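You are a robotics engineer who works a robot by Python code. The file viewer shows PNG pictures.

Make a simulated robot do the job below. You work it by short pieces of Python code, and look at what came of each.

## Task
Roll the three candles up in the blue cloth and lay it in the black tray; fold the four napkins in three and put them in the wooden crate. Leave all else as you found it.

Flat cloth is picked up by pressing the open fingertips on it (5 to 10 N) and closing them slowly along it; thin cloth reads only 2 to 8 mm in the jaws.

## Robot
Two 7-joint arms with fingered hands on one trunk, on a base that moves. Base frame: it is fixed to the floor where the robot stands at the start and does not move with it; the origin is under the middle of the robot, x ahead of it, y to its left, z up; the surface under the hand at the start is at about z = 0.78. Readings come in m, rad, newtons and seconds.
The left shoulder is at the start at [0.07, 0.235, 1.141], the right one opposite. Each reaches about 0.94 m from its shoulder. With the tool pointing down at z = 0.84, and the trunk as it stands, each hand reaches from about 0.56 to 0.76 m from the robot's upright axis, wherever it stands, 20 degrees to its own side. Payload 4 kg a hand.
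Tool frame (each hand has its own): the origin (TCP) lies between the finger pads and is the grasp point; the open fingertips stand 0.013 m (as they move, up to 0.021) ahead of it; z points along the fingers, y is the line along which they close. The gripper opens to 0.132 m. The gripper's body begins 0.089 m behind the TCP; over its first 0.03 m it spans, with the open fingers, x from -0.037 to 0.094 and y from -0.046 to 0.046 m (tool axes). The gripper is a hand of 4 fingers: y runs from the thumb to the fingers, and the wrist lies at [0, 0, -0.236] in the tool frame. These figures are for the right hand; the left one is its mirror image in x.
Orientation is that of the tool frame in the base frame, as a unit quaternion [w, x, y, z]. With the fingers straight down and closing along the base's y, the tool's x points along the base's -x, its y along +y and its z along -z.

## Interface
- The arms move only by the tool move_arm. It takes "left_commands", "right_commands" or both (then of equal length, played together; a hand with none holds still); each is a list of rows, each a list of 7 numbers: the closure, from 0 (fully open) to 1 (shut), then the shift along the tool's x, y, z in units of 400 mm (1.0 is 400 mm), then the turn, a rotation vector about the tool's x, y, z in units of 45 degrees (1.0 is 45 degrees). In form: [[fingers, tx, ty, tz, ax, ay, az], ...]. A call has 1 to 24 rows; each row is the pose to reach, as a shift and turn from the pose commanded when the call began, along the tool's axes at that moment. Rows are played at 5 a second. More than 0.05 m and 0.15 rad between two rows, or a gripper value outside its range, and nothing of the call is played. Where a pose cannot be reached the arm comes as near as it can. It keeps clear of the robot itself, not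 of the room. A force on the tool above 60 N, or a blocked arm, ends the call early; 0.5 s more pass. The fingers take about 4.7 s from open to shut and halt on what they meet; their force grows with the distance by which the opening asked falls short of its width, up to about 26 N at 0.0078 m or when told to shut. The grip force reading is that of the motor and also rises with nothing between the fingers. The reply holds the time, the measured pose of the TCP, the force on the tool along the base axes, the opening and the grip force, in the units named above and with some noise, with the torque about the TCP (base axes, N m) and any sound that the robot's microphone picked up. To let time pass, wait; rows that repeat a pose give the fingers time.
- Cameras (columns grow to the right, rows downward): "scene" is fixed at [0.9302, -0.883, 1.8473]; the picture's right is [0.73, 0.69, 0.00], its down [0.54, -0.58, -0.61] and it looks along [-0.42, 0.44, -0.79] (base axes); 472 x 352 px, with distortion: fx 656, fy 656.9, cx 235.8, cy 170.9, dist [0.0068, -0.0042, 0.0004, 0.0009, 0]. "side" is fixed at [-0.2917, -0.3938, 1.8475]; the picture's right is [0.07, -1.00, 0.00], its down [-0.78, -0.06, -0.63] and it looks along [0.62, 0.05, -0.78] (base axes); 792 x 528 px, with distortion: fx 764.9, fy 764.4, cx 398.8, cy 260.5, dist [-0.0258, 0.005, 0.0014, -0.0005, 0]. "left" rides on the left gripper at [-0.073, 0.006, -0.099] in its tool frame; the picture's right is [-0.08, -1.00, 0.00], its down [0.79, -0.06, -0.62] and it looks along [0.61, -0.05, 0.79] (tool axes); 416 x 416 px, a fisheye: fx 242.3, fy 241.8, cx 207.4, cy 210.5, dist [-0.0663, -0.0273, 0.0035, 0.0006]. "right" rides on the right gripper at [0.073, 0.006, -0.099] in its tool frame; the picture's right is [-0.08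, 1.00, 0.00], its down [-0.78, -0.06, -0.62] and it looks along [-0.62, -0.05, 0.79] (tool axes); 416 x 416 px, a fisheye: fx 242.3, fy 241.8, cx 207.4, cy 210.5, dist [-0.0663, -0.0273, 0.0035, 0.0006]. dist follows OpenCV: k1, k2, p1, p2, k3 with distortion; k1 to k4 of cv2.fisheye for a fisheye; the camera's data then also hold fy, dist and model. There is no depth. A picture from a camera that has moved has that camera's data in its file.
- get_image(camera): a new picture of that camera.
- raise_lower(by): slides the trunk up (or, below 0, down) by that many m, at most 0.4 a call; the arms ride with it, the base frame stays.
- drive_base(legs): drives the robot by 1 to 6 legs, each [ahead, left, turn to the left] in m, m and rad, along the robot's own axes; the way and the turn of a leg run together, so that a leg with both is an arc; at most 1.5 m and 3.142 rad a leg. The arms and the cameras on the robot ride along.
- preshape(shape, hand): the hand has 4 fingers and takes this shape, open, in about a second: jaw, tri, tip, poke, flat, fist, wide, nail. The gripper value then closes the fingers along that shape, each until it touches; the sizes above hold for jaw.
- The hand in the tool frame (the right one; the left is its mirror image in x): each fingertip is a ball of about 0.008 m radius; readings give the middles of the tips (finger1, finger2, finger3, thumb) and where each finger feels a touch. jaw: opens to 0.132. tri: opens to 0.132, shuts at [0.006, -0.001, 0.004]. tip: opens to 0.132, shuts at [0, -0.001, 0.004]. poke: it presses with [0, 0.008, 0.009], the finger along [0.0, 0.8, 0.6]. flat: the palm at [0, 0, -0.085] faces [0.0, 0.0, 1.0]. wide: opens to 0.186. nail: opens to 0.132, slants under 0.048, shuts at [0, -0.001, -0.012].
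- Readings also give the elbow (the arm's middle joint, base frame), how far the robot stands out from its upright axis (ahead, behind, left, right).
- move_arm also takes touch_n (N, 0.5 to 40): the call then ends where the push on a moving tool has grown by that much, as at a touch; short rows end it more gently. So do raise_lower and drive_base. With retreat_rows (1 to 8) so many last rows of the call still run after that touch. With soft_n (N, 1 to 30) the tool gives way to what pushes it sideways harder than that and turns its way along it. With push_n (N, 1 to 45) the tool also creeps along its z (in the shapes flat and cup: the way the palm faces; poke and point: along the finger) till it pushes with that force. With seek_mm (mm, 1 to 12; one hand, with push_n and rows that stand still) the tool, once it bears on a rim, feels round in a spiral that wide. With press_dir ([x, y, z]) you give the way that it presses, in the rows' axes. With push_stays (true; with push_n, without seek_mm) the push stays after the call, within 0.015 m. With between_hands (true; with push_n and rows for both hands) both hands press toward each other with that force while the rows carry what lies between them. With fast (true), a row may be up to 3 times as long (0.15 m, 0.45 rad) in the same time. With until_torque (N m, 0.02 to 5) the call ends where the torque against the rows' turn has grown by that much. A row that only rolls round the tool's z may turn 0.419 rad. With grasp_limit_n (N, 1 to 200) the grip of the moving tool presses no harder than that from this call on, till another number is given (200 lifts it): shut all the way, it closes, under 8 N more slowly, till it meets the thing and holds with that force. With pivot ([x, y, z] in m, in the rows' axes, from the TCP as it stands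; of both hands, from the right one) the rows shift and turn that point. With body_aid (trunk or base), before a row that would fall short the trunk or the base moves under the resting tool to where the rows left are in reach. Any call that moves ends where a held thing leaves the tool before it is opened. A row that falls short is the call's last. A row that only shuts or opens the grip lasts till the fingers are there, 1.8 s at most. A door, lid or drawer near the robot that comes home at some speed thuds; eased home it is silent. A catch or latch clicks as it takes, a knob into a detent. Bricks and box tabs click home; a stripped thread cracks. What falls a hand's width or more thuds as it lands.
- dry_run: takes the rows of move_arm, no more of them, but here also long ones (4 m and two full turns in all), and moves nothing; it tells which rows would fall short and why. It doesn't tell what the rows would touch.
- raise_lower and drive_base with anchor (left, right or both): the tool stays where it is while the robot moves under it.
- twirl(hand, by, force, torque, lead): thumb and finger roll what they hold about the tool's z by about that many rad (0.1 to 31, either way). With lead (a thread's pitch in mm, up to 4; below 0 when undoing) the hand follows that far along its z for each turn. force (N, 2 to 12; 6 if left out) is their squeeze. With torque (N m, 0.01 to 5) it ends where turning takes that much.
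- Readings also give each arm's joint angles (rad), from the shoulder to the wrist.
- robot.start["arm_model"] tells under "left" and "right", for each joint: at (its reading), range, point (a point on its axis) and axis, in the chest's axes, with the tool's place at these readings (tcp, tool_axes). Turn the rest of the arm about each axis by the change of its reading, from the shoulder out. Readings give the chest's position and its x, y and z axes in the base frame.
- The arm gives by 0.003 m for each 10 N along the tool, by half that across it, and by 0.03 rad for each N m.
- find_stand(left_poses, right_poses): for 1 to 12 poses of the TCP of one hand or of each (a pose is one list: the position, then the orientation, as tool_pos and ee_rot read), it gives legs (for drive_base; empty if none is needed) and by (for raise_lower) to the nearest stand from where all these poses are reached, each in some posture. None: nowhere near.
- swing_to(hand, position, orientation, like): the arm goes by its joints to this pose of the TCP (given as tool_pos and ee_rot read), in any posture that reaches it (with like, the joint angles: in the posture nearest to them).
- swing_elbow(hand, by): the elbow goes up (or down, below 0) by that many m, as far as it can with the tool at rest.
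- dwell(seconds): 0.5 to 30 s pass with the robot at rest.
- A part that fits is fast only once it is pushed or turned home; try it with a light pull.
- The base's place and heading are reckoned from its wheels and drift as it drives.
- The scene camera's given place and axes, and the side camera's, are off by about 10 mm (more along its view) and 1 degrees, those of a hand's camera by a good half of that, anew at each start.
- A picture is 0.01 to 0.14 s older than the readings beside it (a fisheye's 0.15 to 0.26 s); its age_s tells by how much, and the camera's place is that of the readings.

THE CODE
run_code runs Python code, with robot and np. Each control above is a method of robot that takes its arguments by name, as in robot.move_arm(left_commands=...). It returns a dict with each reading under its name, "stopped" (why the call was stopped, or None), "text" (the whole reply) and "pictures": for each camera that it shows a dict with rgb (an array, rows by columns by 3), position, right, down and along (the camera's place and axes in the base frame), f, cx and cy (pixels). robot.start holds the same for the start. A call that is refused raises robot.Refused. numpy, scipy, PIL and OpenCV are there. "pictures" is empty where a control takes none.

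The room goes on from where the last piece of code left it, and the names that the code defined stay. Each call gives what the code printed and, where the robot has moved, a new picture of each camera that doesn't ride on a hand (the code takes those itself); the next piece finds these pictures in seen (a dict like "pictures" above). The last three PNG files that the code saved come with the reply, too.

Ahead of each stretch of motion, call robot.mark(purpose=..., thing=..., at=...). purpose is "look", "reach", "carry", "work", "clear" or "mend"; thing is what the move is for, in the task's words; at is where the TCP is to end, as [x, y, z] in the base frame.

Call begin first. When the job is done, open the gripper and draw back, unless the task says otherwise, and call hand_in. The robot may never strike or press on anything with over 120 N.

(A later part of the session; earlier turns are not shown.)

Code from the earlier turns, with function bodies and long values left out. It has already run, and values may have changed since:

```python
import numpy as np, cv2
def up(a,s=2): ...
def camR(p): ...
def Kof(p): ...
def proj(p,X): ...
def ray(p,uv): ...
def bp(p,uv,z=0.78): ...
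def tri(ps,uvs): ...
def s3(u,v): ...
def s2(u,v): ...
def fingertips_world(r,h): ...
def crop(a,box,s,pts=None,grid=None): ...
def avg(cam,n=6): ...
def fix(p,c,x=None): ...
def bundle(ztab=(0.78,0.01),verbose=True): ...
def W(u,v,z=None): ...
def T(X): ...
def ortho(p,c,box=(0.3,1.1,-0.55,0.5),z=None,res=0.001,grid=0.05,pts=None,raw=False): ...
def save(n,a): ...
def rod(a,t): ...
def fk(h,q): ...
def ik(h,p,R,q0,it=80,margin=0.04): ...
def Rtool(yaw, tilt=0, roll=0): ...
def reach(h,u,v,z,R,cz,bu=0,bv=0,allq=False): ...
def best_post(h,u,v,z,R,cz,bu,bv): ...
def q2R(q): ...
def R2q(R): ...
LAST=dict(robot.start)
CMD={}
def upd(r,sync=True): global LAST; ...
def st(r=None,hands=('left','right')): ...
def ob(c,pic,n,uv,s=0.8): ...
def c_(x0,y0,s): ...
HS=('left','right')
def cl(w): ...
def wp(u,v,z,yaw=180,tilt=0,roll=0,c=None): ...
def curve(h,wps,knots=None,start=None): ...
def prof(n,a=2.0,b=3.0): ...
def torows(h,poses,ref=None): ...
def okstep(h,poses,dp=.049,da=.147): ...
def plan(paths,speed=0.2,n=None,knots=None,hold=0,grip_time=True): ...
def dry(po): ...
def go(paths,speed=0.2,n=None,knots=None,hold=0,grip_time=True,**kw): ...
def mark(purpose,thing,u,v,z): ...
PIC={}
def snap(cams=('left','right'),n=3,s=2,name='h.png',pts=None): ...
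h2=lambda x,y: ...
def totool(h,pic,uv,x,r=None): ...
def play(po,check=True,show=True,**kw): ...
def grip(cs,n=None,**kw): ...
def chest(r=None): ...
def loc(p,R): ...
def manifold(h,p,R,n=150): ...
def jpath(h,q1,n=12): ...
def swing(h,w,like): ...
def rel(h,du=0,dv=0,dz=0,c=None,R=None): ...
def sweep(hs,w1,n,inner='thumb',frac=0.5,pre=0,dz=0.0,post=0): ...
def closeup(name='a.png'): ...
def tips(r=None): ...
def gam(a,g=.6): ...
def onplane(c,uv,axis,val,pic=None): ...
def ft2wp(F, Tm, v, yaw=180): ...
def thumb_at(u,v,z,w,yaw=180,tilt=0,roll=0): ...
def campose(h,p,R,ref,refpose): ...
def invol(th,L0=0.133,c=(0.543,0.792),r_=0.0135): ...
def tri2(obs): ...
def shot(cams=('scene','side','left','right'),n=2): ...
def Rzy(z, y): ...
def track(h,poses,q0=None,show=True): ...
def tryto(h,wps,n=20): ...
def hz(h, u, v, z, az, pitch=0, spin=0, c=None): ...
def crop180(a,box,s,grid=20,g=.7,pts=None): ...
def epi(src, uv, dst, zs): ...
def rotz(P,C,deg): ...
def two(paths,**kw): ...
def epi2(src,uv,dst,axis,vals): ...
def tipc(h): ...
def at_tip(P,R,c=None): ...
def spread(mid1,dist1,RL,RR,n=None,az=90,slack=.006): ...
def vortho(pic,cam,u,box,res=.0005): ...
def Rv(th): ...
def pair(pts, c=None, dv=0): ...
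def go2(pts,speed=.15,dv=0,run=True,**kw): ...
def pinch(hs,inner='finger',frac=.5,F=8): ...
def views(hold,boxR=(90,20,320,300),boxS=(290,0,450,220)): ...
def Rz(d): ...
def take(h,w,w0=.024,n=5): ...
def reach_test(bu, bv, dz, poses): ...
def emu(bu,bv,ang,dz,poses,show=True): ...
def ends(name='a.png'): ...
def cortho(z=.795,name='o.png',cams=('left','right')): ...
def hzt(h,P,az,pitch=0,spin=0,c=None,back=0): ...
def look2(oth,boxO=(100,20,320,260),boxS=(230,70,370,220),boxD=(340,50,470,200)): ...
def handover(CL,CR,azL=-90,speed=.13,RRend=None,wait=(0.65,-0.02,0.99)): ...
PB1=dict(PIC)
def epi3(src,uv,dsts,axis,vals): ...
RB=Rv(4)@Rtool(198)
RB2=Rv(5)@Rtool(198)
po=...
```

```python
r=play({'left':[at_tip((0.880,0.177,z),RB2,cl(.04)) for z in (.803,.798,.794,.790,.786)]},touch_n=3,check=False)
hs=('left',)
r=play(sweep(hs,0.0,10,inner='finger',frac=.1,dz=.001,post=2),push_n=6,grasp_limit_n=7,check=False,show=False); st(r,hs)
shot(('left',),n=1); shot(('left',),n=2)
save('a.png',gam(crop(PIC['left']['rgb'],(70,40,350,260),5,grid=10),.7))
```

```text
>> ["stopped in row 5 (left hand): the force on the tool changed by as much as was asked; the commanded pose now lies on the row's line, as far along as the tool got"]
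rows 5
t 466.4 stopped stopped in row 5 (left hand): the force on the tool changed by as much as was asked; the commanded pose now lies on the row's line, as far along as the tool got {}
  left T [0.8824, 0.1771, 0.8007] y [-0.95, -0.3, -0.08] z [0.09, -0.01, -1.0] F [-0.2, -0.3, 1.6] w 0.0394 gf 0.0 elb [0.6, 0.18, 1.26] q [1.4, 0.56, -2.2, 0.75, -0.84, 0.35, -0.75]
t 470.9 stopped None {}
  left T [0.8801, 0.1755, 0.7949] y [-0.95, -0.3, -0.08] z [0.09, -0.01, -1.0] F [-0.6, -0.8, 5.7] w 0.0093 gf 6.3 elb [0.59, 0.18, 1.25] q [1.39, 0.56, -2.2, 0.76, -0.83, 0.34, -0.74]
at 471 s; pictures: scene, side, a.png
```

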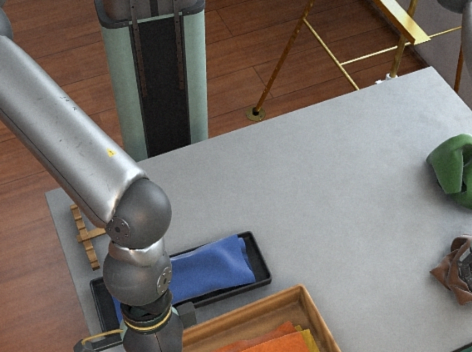

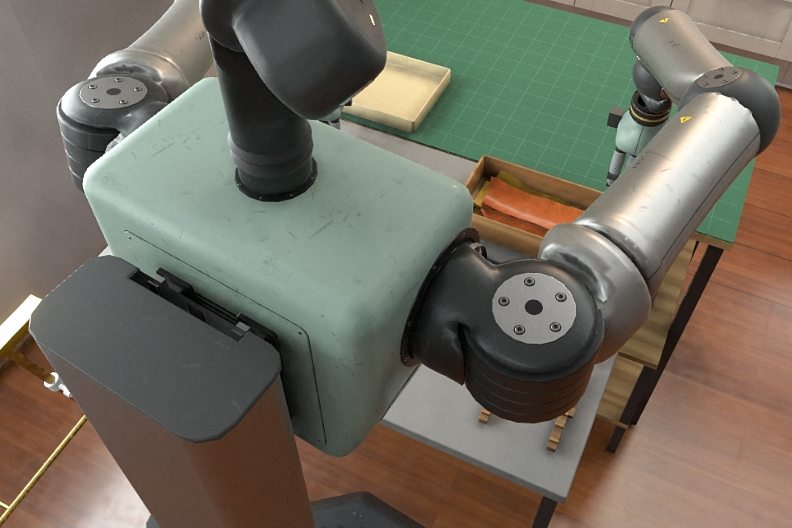

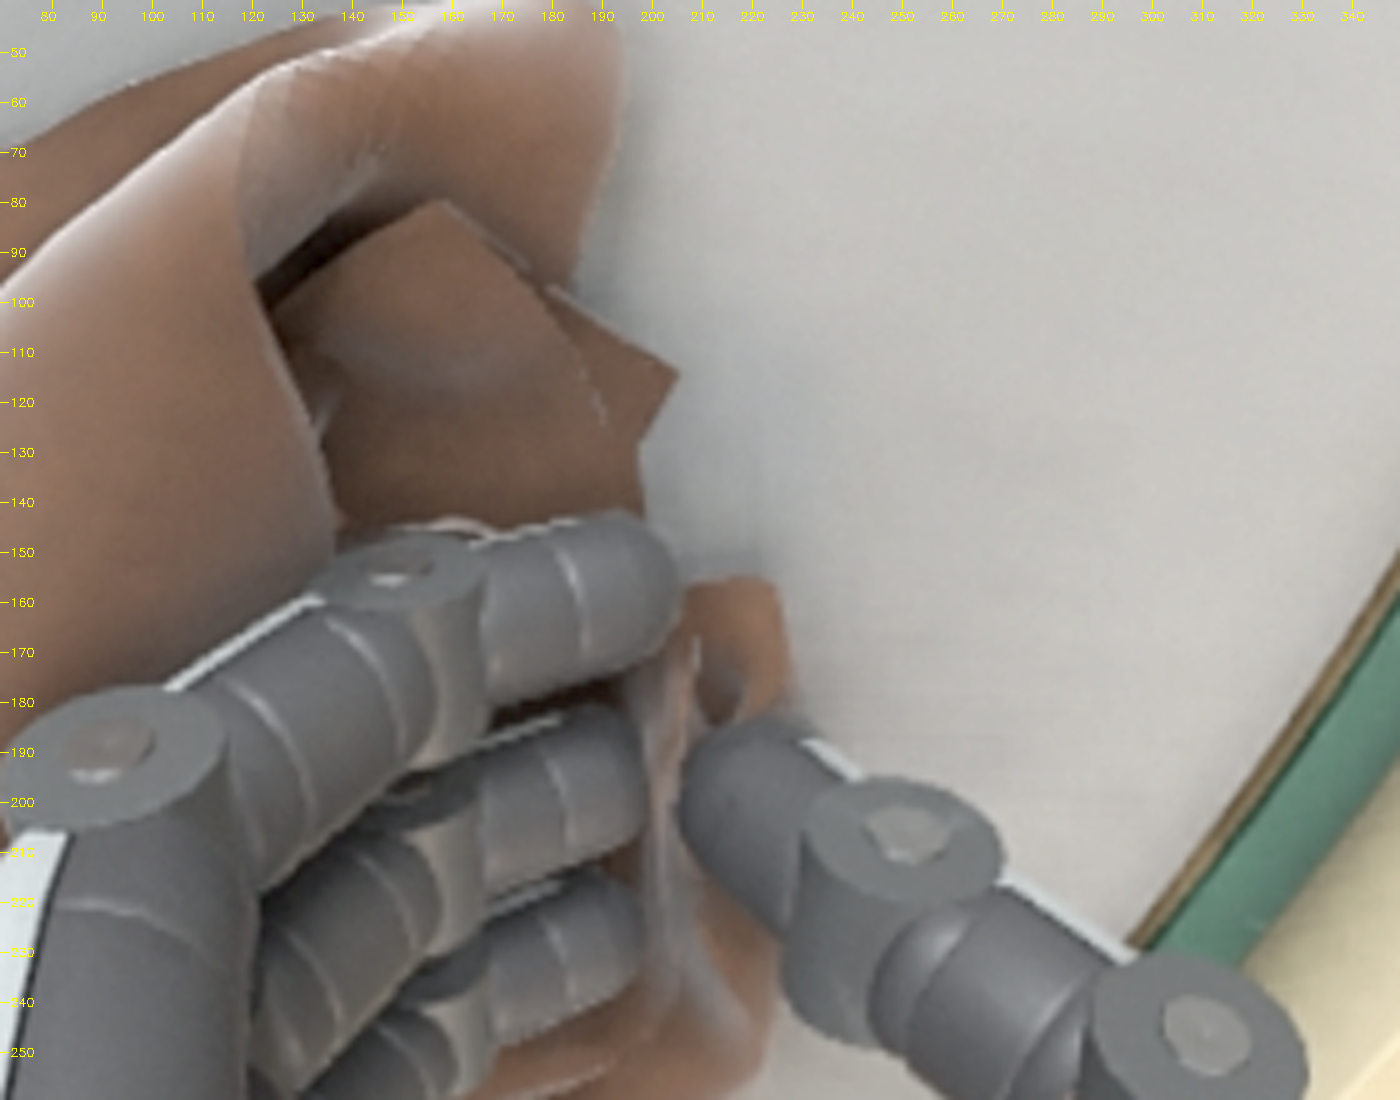

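```python
PL=[at_tip((0.875,0.173,0.84),Rv(7)@Rtool(198)),at_tip((0.84,0.14,0.97),Rv(11)@Rtool(198)),at_tip((0.75,0.04,1.12),Rv(14)@Rtool(200)),at_tip((0.66,-0.06,1.195),Rv(16)@Rtool(200))]
az=65
PR=[(W(0.78,-0.40,1.0),Rtool(178,0,-25),cl(.036)),(W(0.67,-0.34,1.01),hz('right',0,0,0,(az+88)/2,pitch=30)[1],cl(.036)),hz('right',0.585,-0.26,1.0,az,pitch=5,c=cl(.036))]
po=two({'left':PL,'right':PR},speed=.14)
mark('carry','brown napkin',0.66,-0.06,1.195)
r=play(po)
for h in HS: CMD[h]=(np.array(LAST[h+'_tool_pos']),CMD[h][1])
HOLD='left'
look2('right',boxO=(100,0,320,250),boxS=(260,50,400,220),boxD=(330,30,470,200))
```

```text
rows 22 True
left err 0.0002 margin 0.04 q [ 2.31  0.68 -1.81  2.24 -1.43  0.31  0.42] elb [0.52 0.22 1.51]
right err 0.0002 margin 0.4 q [ 0.8   1.14 -1.75  2.11  0.29  0.32 -0.77] elb [ 0.32 -0.73  1.2 ]
off by left [-0.0004 -0.0039 -0.0043]
rows 22
t 476.5 stopped None {}
  left T [0.6583, -0.0639, 1.1955] y [-0.9, -0.35, -0.26] z [0.28, 0.01, -0.96] F [-0.3, 0.6, -0.4] w 0.0062 gf 7.2 elb [0.49, 0.21, 1.55] q [2.48, 0.63, -2.02, 2.26, -1.24, 0.34, 0.46]
  right T [0.5848, -0.2625, 0.9988] y [-0.91, 0.42, -0.0] z [0.42, 0.9, -0.09] F [-0.3, 0.6, 1.0] w 0.0363 gf 0.1 elb [0.32, -0.73, 1.2] q [0.8, 1.14, -1.74, 2.11, 0.28, 0.31, -0.78]
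at 478 s; pictures: scene, side, a.png, b.png
```

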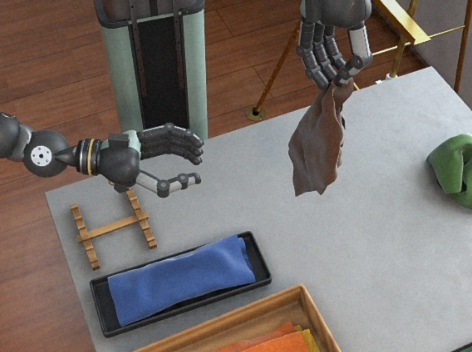

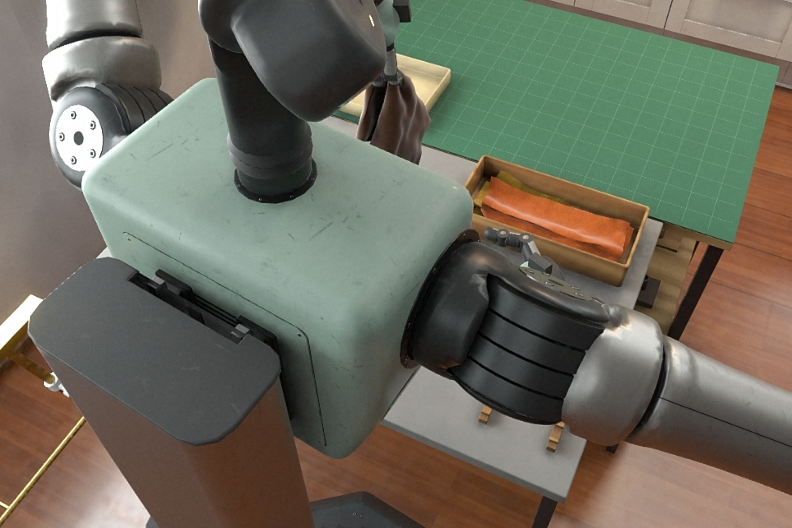

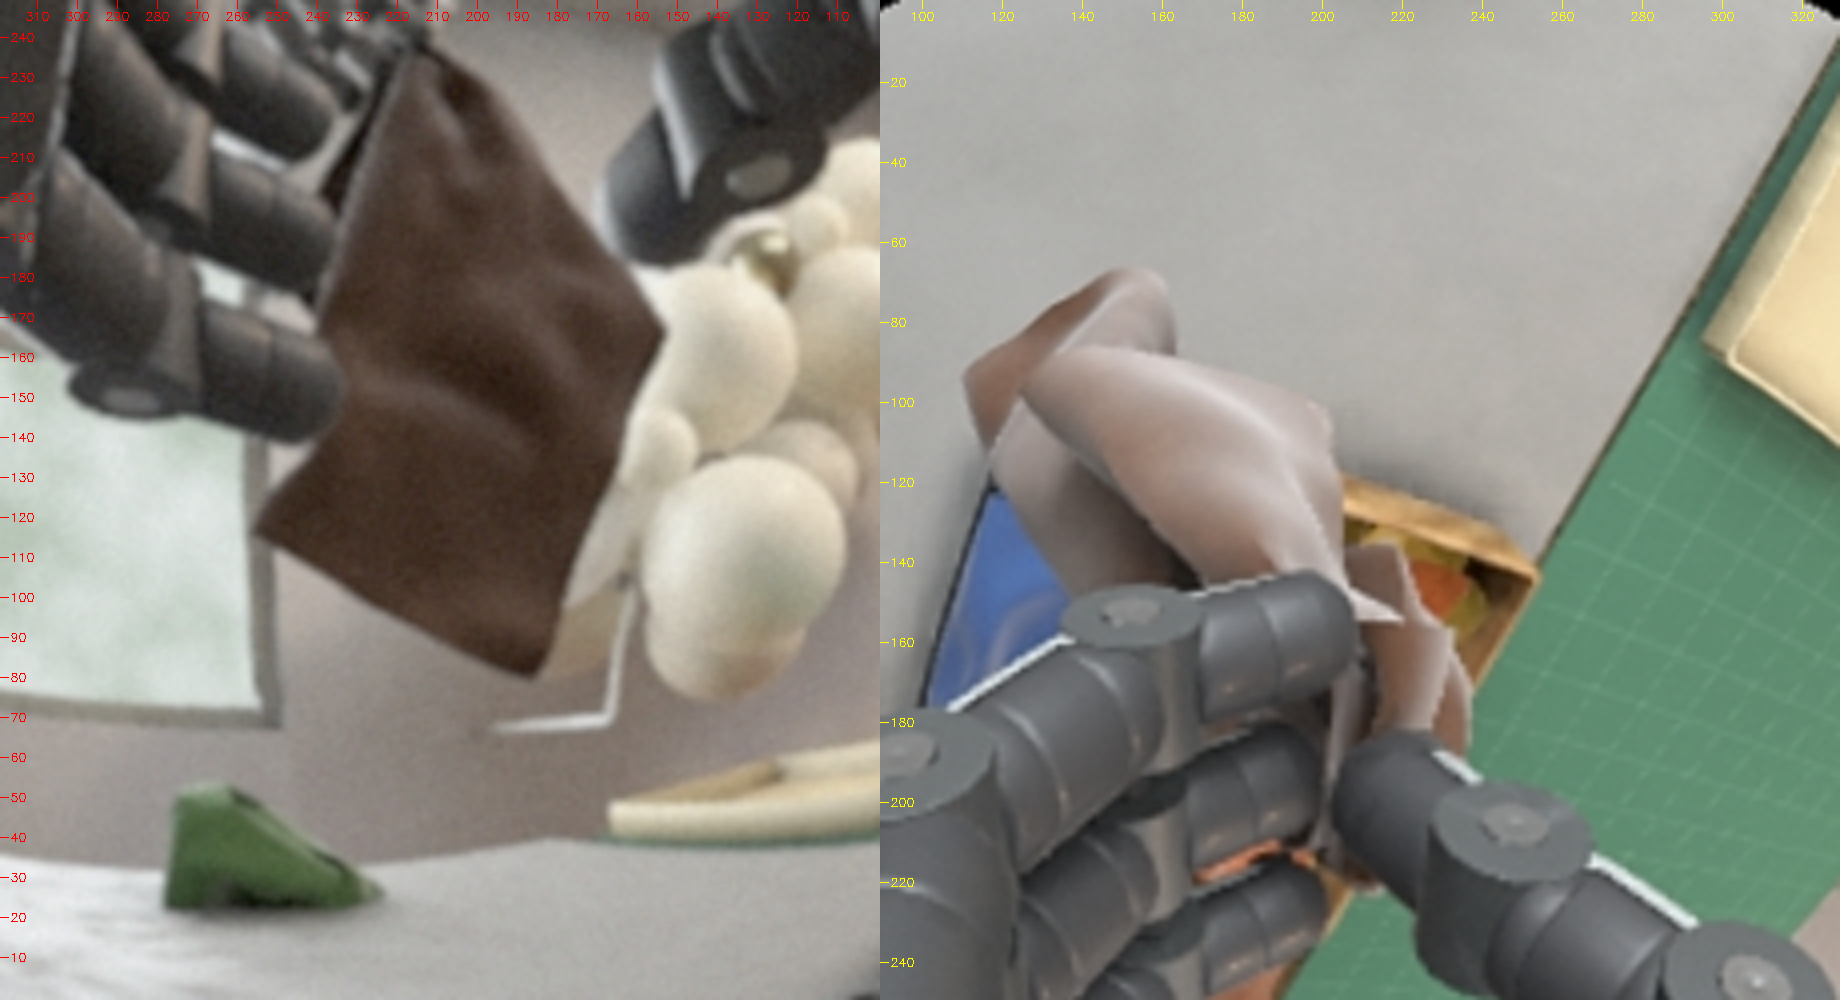

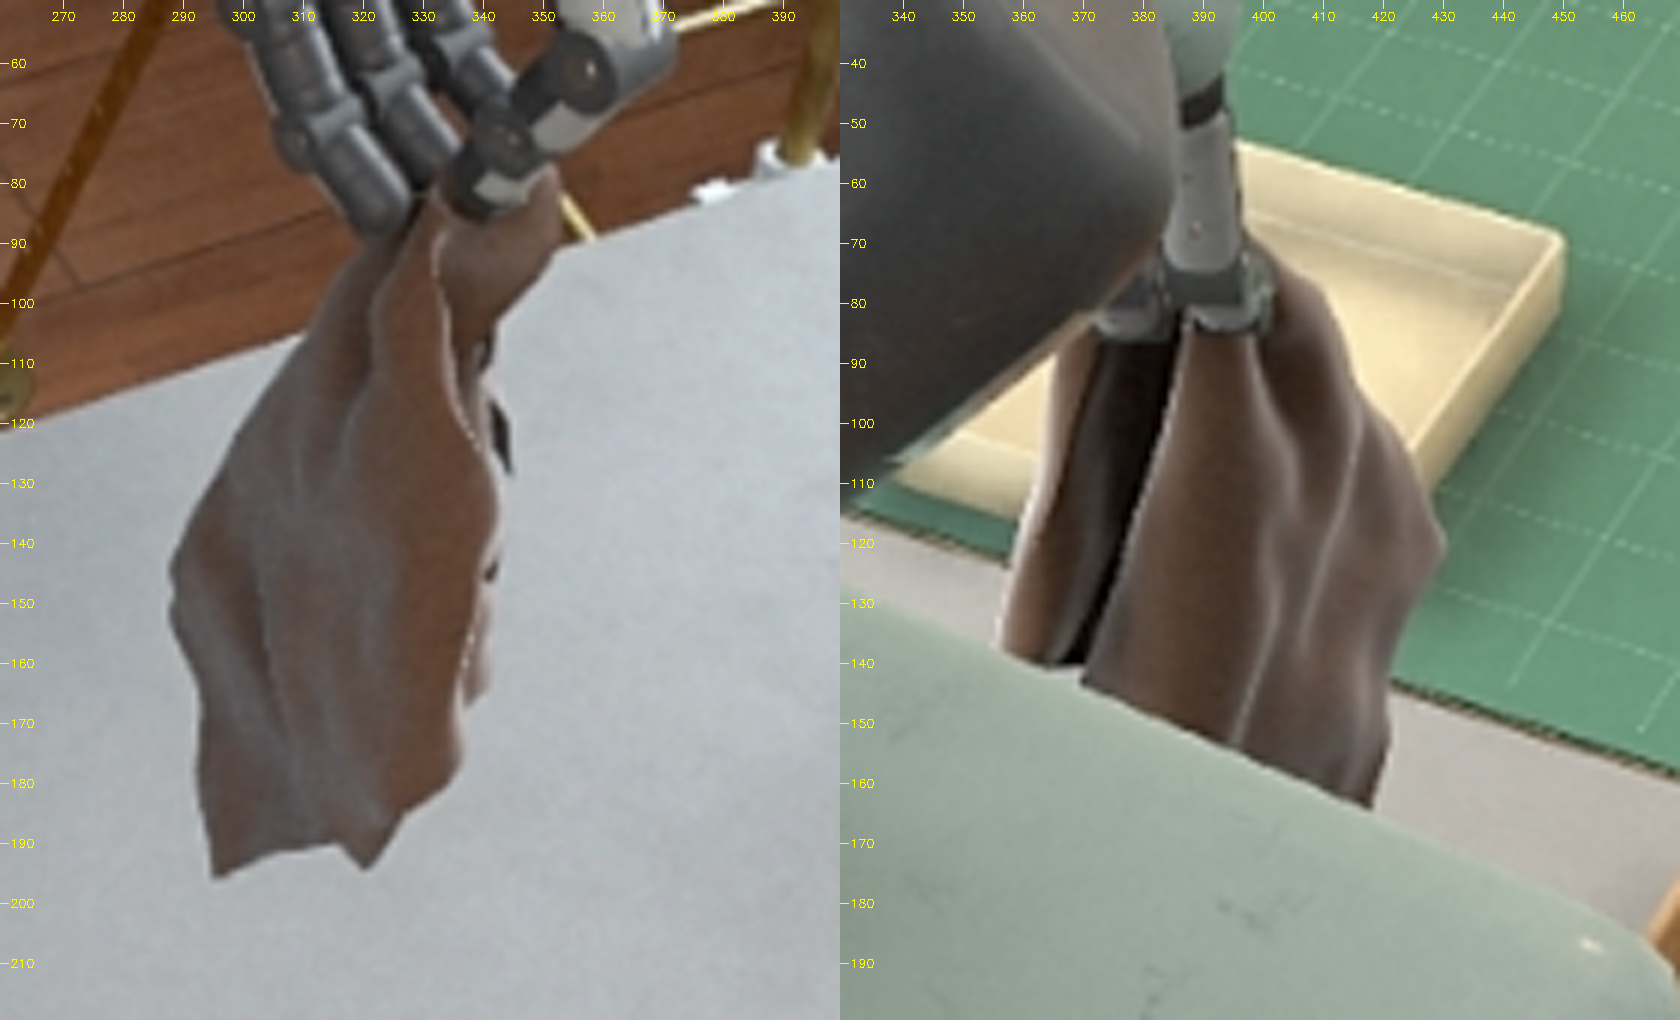

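```python
shot(n=6)
def stretch(a,lo,hi,g=.8): return (np.clip((a.astype(float)-lo)/(hi-lo),0,1)**g*255).astype(np.uint8)
save('a.png',np.hstack([crop180(stretch(PIC['right']['rgb'],15,110),(140,70,270,245),6,g=1,grid=10),crop(stretch(PIC['scene']['rgb'],20,150),(275,50,365,225),6,grid=10),crop(stretch(PIC['side']['rgb'],5,150),(345,20,440,195),6,grid=10)]))
save('b.png',crop(stretch(PIC['left']['rgb'],20,230,1),(95,50,255,230),6,grid=10))
for uv in [(256,116),(186,80),(153,166)]:
    print(uv); epi2('right',uv,['scene','side','left'],'v',[-.02,-.04,-.06,-.08,-.10,-.12,-.14])
```

```text
(256, 116)
   [0.615, -0.02, 0.999] d 0.206 {'scene': [332.0, 138.0], 'side': [348.0, 180.0], 'left': [147.0, 55.0]}
   [0.61, -0.04, 0.995] d 0.207 {'scene': [320.0, 141.0], 'side': [358.0, 188.0], 'left': [137.0, 68.0]}
   [0.605, -0.06, 0.991] d 0.211 {'scene': [308.0, 143.0], 'side': [367.0, 196.0], 'left': [127.0, 81.0]}
   [0.6, -0.08, 0.988] d 0.216 {'scene': [296.0, 146.0], 'side': [377.0, 203.0], 'left': [119.0, 94.0]}
   [0.595, -0.1, 0.984] d 0.224 {'scene': [284.0, 149.0], 'side': [387.0, 211.0], 'left': [111.0, 106.0]}
   [0.59, -0.12, 0.98] d 0.233 {'scene': [272.0, 152.0], 'side': [397.0, 219.0], 'left': [104.0, 118.0]}
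   [0.585, -0.14, 0.977] d 0.243 {'scene': [260.0, 154.0], 'side': [407.0, 227.0], 'left': [97.0, 129.0]}
(186, 80)
   [0.725, -0.02, 0.938] d 0.270 {'scene': [359.0, 208.0], 'side': [380.0, 165.0], 'left': [215.0, 74.0]}
   [0.713, -0.04, 0.938] d 0.265 {'scene': [345.0, 207.0], 'side': [388.0, 173.0], 'left': [202.0, 82.0]}
   [0.702, -0.06, 0.938] d 0.262 {'scene': [331.0, 205.0], 'side': [395.0, 181.0], 'left': [190.0, 91.0]}
   [0.69, -0.08, 0.937] d 0.261 {'scene': [317.0, 204.0], 'side': [403.0, 189.0], 'left': [178.0, 100.0]}
   [0.679, -0.1, 0.937] d 0.262 {'scene': [303.0, 202.0], 'side': [410.0, 197.0], 'left': [166.0, 109.0]}
   [0.668, -0.12, 0.937] d 0.265 {'scene': [290.0, 201.0], 'side': [418.0, 206.0], 'left': [154.0, 118.0]}
   [0.656, -0.14, 0.937] d 0.270 {'scene': [276.0, 200.0], 'side': [426.0, 214.0], 'left': [143.0, 128.0]}
(153, 166)
   [0.819, -0.02, 1.098] d 0.193 {'scene': [411.0, 196.0], 'side': [405.0, 58.0], 'left': [321.0, 142.0]}
   [0.802, -0.04, 1.089] d 0.181 {'scene': [391.0, 195.0], 'side': [412.0, 72.0], 'left': [300.0, 146.0]}
   [0.785, -0.06, 1.079] d 0.173 {'scene': [372.0, 195.0], 'side': [418.0, 86.0], 'left': [278.0, 151.0]}
   [0.769, -0.08, 1.069] d 0.168 {'scene': [353.0, 194.0], 'side': [425.0, 100.0], 'left': [255.0, 156.0]}
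   [0.752, -0.1, 1.06] d 0.168 {'scene': [334.0, 193.0], 'side': [431.0, 115.0], 'left': [233.0, 161.0]}
   [0.735, -0.12, 1.05] d 0.173 {'scene': [316.0, 192.0], 'side': [438.0, 129.0], 'left': [212.0, 167.0]}
   [0.718, -0.14, 1.041] d 0.182 {'scene': [298.0, 192.0], 'side': [445.0, 144.0], 'left': [192.0, 172.0]}
at 478 s; pictures: a.png, b.png
```

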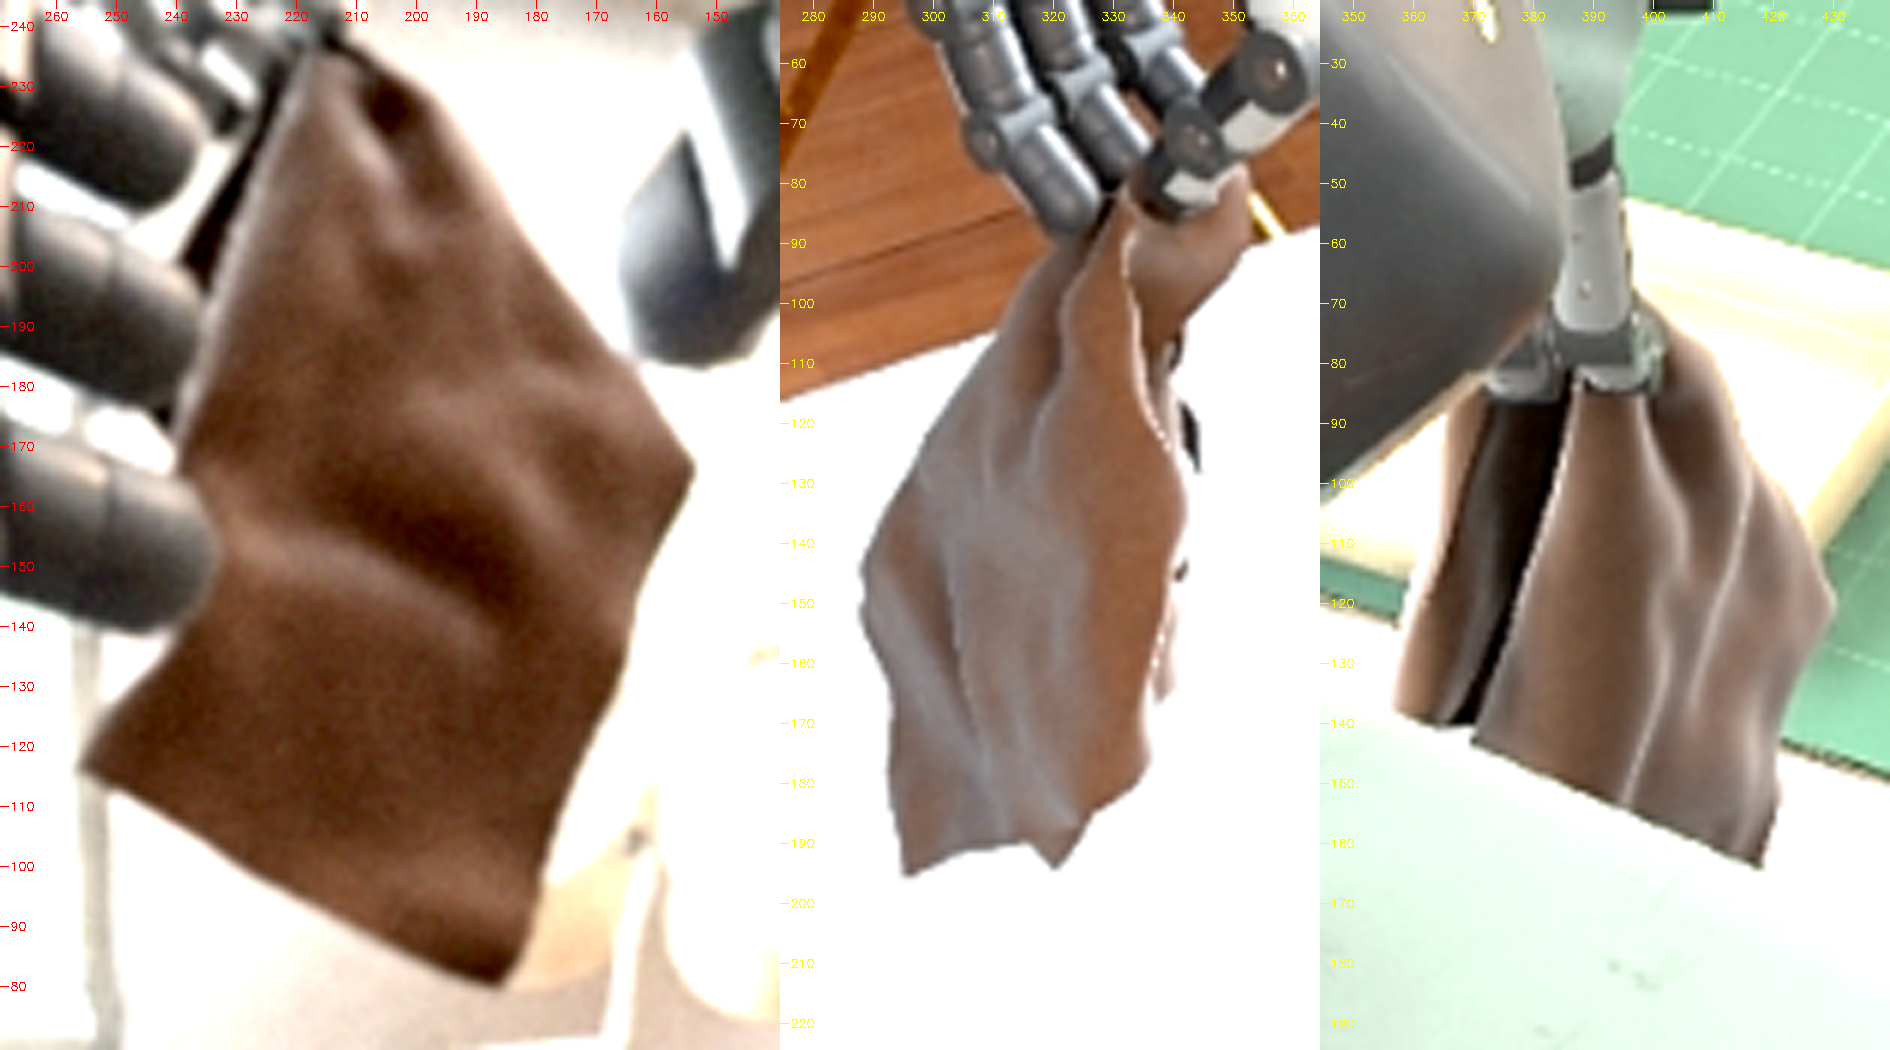

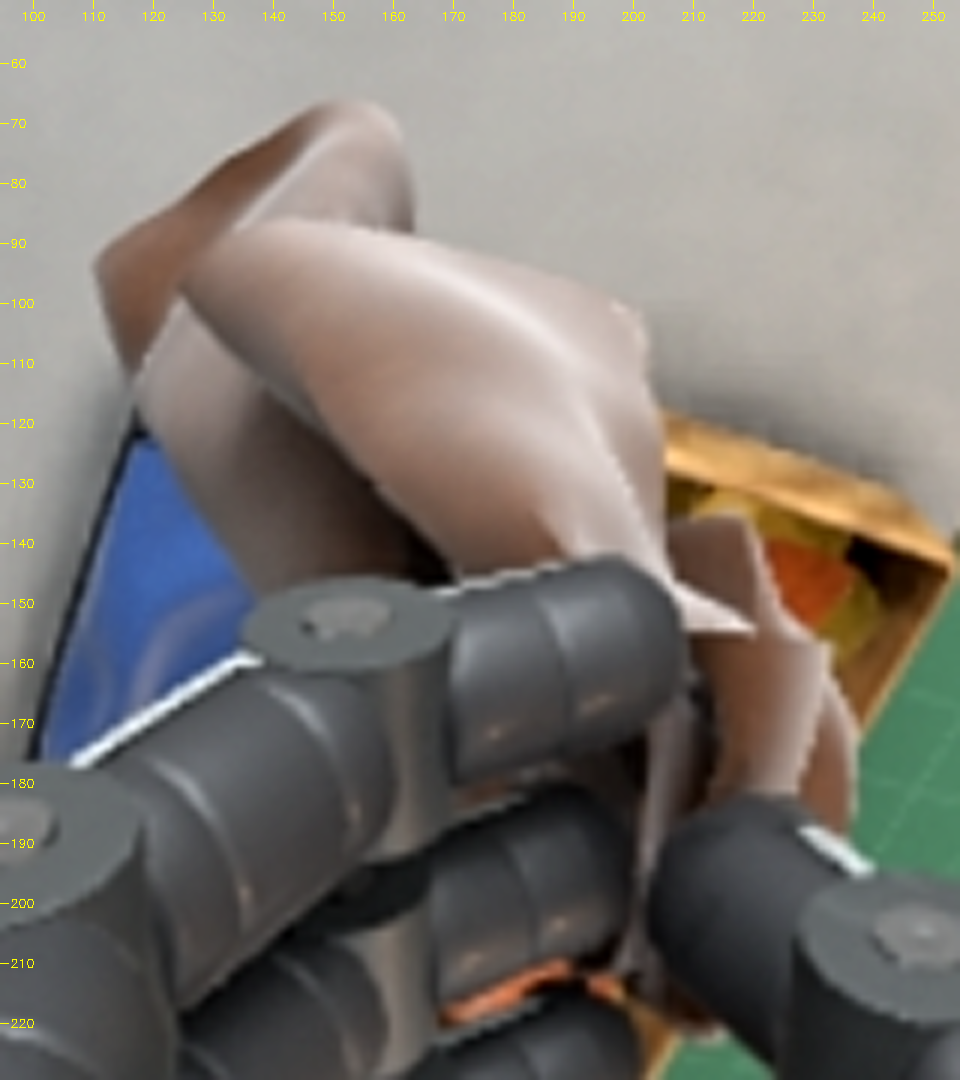

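```python
K0,e=tri2([(PIC['right'],'right',(186,80)),(PIC['scene'],'scene',(295.5,196))]); print(K0,e)
C=tipc('left'); C1=np.array([0.675,-0.06,1.235]); ang=-104
K=rotz(K0,C,ang)+C1-C; print(K)
az=70; d=np.array([np.cos(np.radians(az)),np.sin(np.radians(az)),0])
G=K+d*(0.012*.87-0.018*.52)+np.array([0,0,0.012*.49+0.018*.85]); print(G)
R0=CMD['left'][1]
RL=Rv(10)@Rz(ang)@Rv(-10)@R0; RM=Rv(10)@Rz(ang/2)@Rv(-10)@R0
print(T(RL[:,2]))
po=two({'left':[at_tip((C+C1)/2,RM),at_tip(C1,RL)],'right':[hzt('right',G,az,-12,c=cl(.04),back=.095)]},speed=.14)
track('right',[hzt('right',G,az,-12)],q0=track('right',po['right'],show=False)[0])
```

```text
[ 0.6686 -0.1105  0.9398] [0.0047, 0.0047]
[ 0.62757963 -0.05741777  0.98410631]
[ 0.62794901 -0.05640291  1.00528631]
[ 0.14779337 -0.10142352 -0.98380404]
rows 24 True
left err 0.0002 margin 0.23 q [ 2.58  0.65 -2.14  2.07 -1.16  0.59 -1.56] elb [0.47 0.22 1.56]
right err 0.0001 margin 0.42 q [ 0.65  0.72 -1.7   1.78  0.48  0.52 -0.79] elb [ 0.37 -0.64  1.1 ]
right err 0.0001 margin 0.81 q [ 0.69  0.51 -1.67  1.7   0.43  0.37 -0.79] elb [ 0.41 -0.58  1.08]
at 478 s; pictures: scene, side
```

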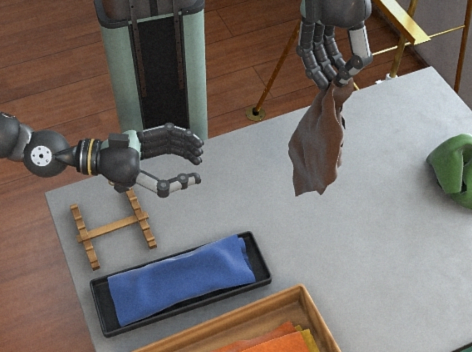

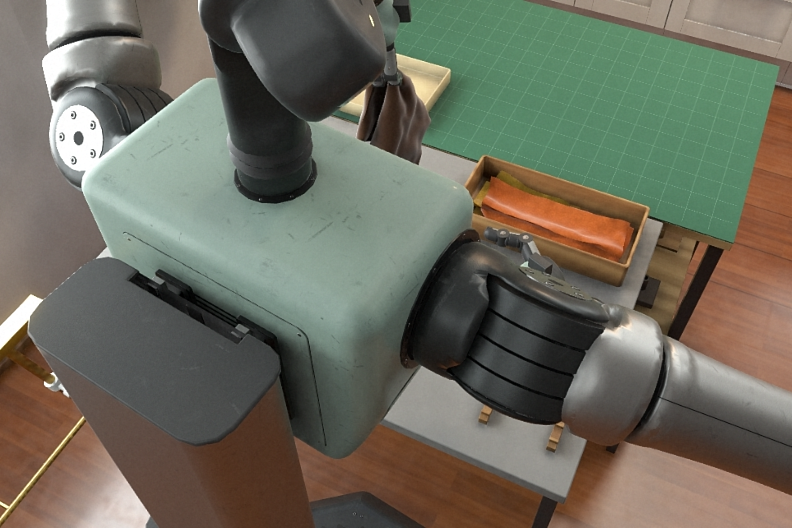

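```python
mark('reach','brown napkin corner',*G)
r=play(po)
shot(n=1); shot(n=1); shot(n=4)
save('a.png',np.hstack([crop180(stretch(PIC['right']['rgb'],10,140),(130,80,290,290),5,g=1,grid=10),crop(stretch(PIC['scene']['rgb'],20,200),(240,20,400,230),5,grid=10)]))
```

```text
rows 24
t 483.1 stopped None {}
  left T [0.6751, -0.0589, 1.2402] y [-0.09, 0.99, -0.11] z [0.15, -0.09, -0.98] F [0.0, -0.1, -0.3] w 0.0062 gf 7.2 elb [0.46, 0.22, 1.56] q [2.6, 0.66, -2.15, 2.08, -1.16, 0.59, -1.56]
  right T [0.5942, -0.1477, 0.9834] y [-0.94, 0.34, -0.0] z [0.33, 0.92, 0.2] F [-0.8, 0.6, 1.9] w 0.0394 gf 0.0 elb [0.37, -0.64, 1.1] q [0.66, 0.72, -1.71, 1.79, 0.47, 0.51, -0.8]
at 484 s; pictures: scene, side, a.png
```

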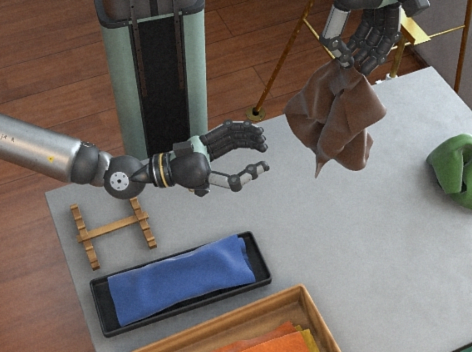

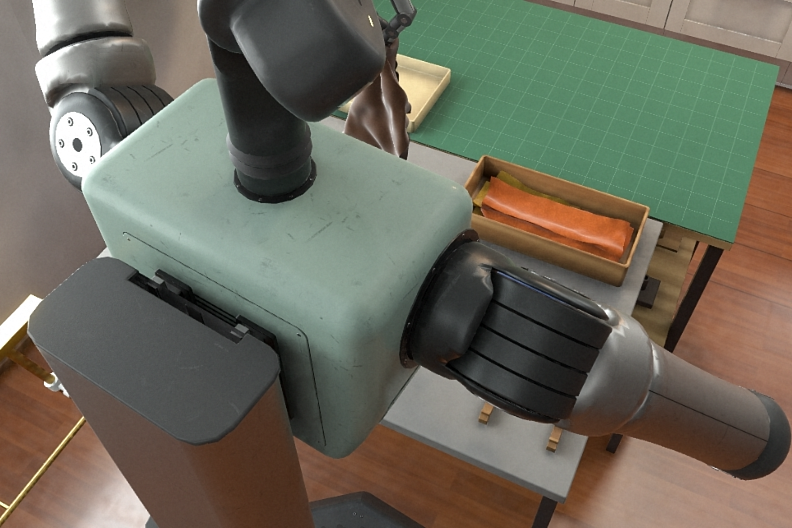

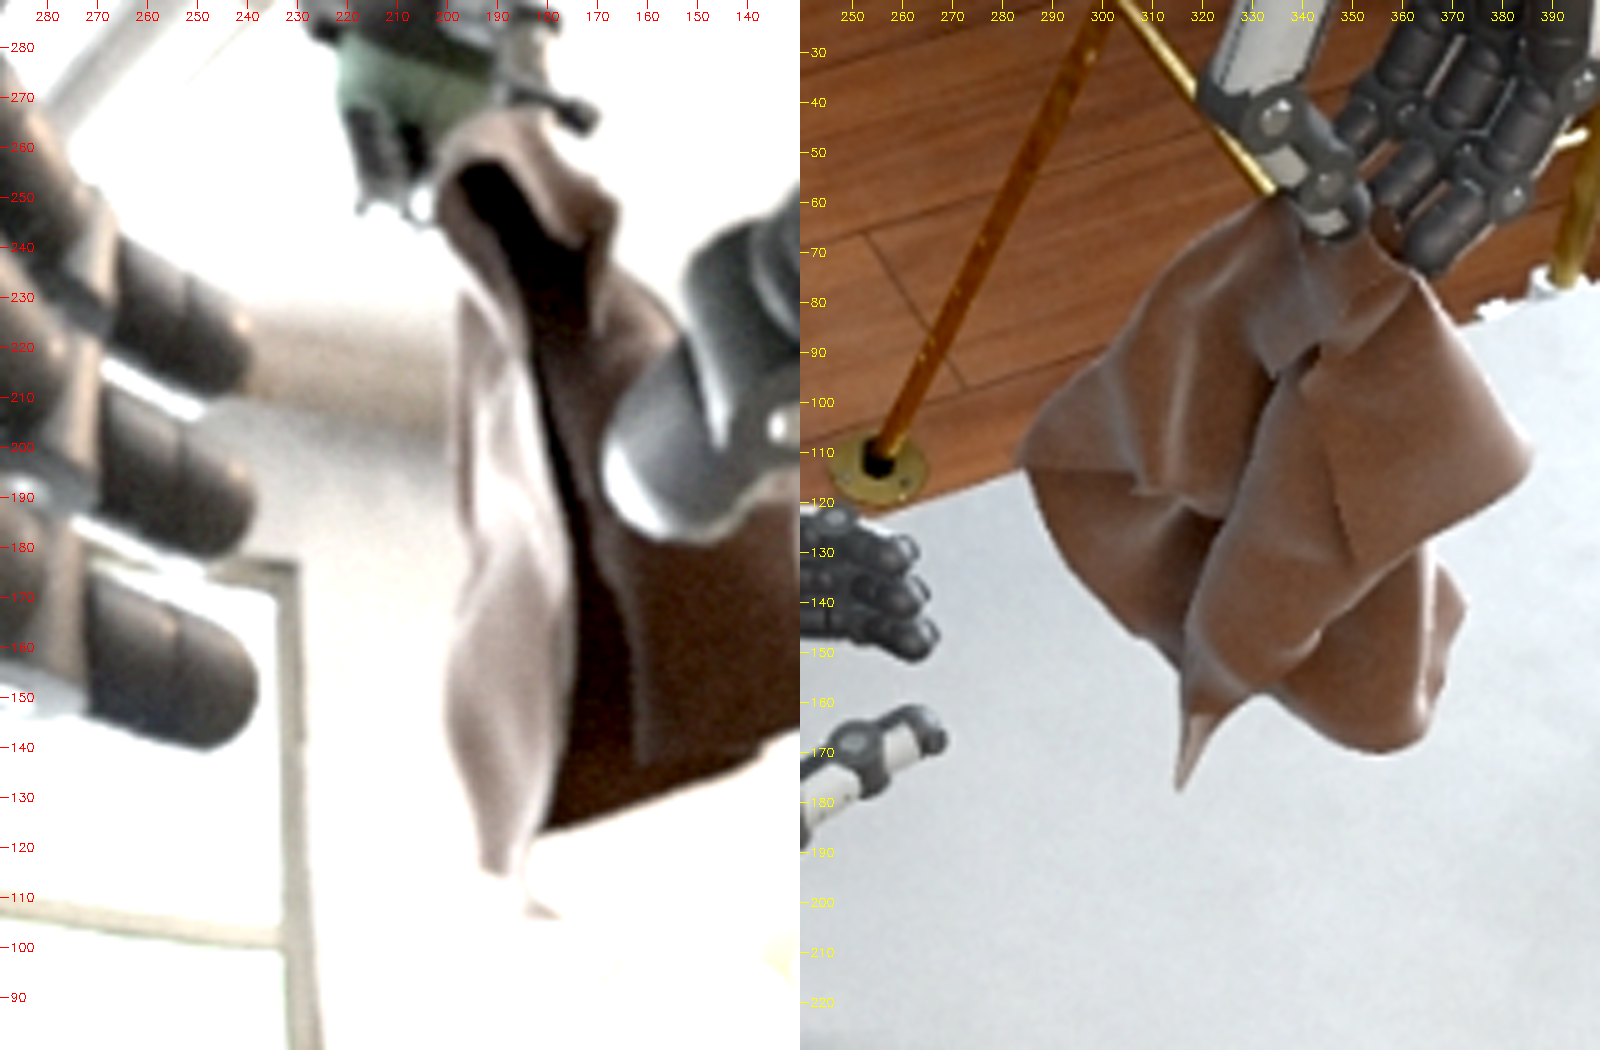

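```python
save('a.png',np.hstack([crop180(PIC['right']['rgb'],(130,85,230,235),7,g=.75,grid=10),gam(crop(PIC['scene']['rgb'],(275,60,395,210),7,grid=10),.7)]))
epi2('scene',(315.5,178),['right','left'],'z',[.97,.98,.99,1.0,1.01,1.02])
```

```text
[0.662, -0.072, 0.97] d 0.271 {'right': [154.0, 110.0], 'left': [194.0, 130.0]}
   [0.668, -0.077, 0.98] d 0.261 {'right': [147.0, 122.0], 'left': [198.0, 128.0]}
   [0.674, -0.081, 0.99] d 0.251 {'right': [142.0, 134.0], 'left': [202.0, 125.0]}
   [0.68, -0.086, 1.0] d 0.241 {'right': [136.0, 145.0], 'left': [206.0, 123.0]}
   [0.686, -0.09, 1.01] d 0.232 {'right': [131.0, 156.0], 'left': [211.0, 121.0]}
   [0.692, -0.095, 1.02] d 0.223 {'right': [126.0, 167.0], 'left': [216.0, 118.0]}
at 484 s; pictures: a.png
```

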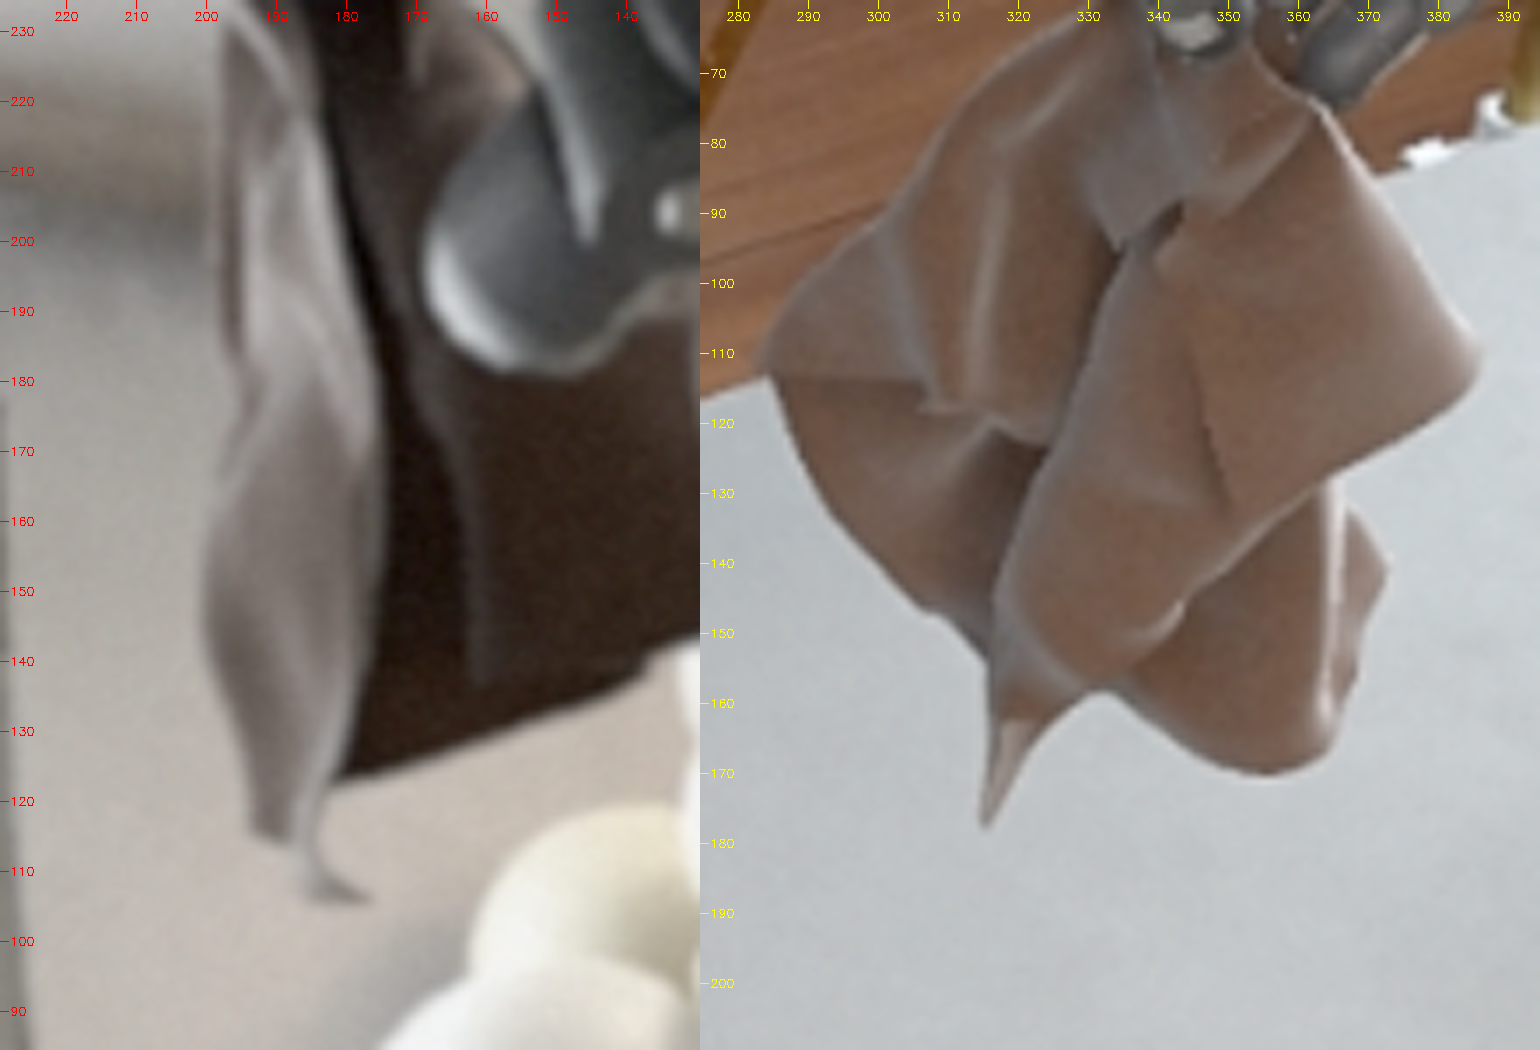

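```python
epi2('right',(176.5,106),['scene','left'],'v',[-.09,-.08,-.07,-.06,-.05,-.04,-.03])
print(); epi2('right',(184,120),['scene','left'],'v',[-.10,-.09,-.08,-.07,-.06])
print(); epi2('right',(193,116),['scene','left'],'v',[-.04,-.02,0,.02,.04])
print(); epi2('scene',(315.5,178),['right','left','side'],'z',[1.02,1.04,1.06,1.08,1.10])
save('a.png',np.hstack([crop180(PIC['right']['rgb'],(60,85,230,275),5,g=.7,grid=10),gam(crop(PIC['left']['rgb'],(100,30,290,220),5,grid=10),.7)]))
```

```text
[0.631, -0.09, 0.958] d 0.287 {'scene': [297.0, 172.0], 'left': [201.0, 147.0]}
   [0.636, -0.08, 0.963] d 0.281 {'scene': [304.0, 171.0], 'left': [196.0, 144.0]}
   [0.641, -0.07, 0.968] d 0.275 {'scene': [311.0, 169.0], 'left': [191.0, 141.0]}
   [0.647, -0.06, 0.972] d 0.269 {'scene': [318.0, 168.0], 'left': [185.0, 138.0]}
   [0.652, -0.05, 0.977] d 0.264 {'scene': [325.0, 167.0], 'left': [179.0, 135.0]}
   [0.657, -0.04, 0.982] d 0.259 {'scene': [332.0, 166.0], 'left': [173.0, 131.0]}
   [0.663, -0.03, 0.987] d 0.255 {'scene': [340.0, 164.0], 'left': [167.0, 128.0]}

   [0.621, -0.1, 0.963] d 0.284 {'scene': [290.0, 168.0], 'left': [206.0, 154.0]}
   [0.626, -0.09, 0.969] d 0.277 {'scene': [297.0, 166.0], 'left': [201.0, 151.0]}
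   [0.631, -0.08, 0.975] d 0.269 {'scene': [303.0, 164.0], 'left': [196.0, 149.0]}
   [0.636, -0.07, 0.981] d 0.262 {'scene': [311.0, 163.0], 'left': [191.0, 146.0]}
   [0.642, -0.06, 0.987] d 0.256 {'scene': [318.0, 161.0], 'left': [185.0, 143.0]}

   [0.642, -0.04, 0.993] d 0.250 {'scene': [329.0, 155.0], 'left': [172.0, 143.0]}
   [0.651, -0.02, 1.004] d 0.241 {'scene': [343.0, 151.0], 'left': [159.0, 137.0]}
   [0.66, 0.0, 1.015] d 0.233 {'scene': [357.0, 147.0], 'left': [146.0, 132.0]}
   [0.669, 0.02, 1.026] d 0.229 {'scene': [372.0, 143.0], 'left': [131.0, 126.0]}
   [0.678, 0.04, 1.037] d 0.226 {'scene': [387.0, 139.0], 'left': [116.0, 121.0]}

   [0.692, -0.095, 1.02] d 0.223 {'right': [126.0, 167.0], 'left': [216.0, 118.0], 'side': [412.0, 155.0]}
   [0.705, -0.103, 1.04] d 0.207 {'right': [118.0, 187.0], 'left': [226.0, 113.0], 'side': [420.0, 142.0]}
   [0.717, -0.112, 1.06] d 0.192 {'right': [111.0, 204.0], 'left': [238.0, 107.0], 'side': [429.0, 130.0]}
   [0.729, -0.121, 1.08] d 0.180 {'right': [106.0, 220.0], 'left': [251.0, 101.0], 'side': [438.0, 117.0]}
   [0.741, -0.13, 1.1] d 0.170 {'right': [101.0, 233.0], 'left': [266.0, 94.0], 'side': [447.0, 104.0]}
at 484 s; pictures: a.png
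```

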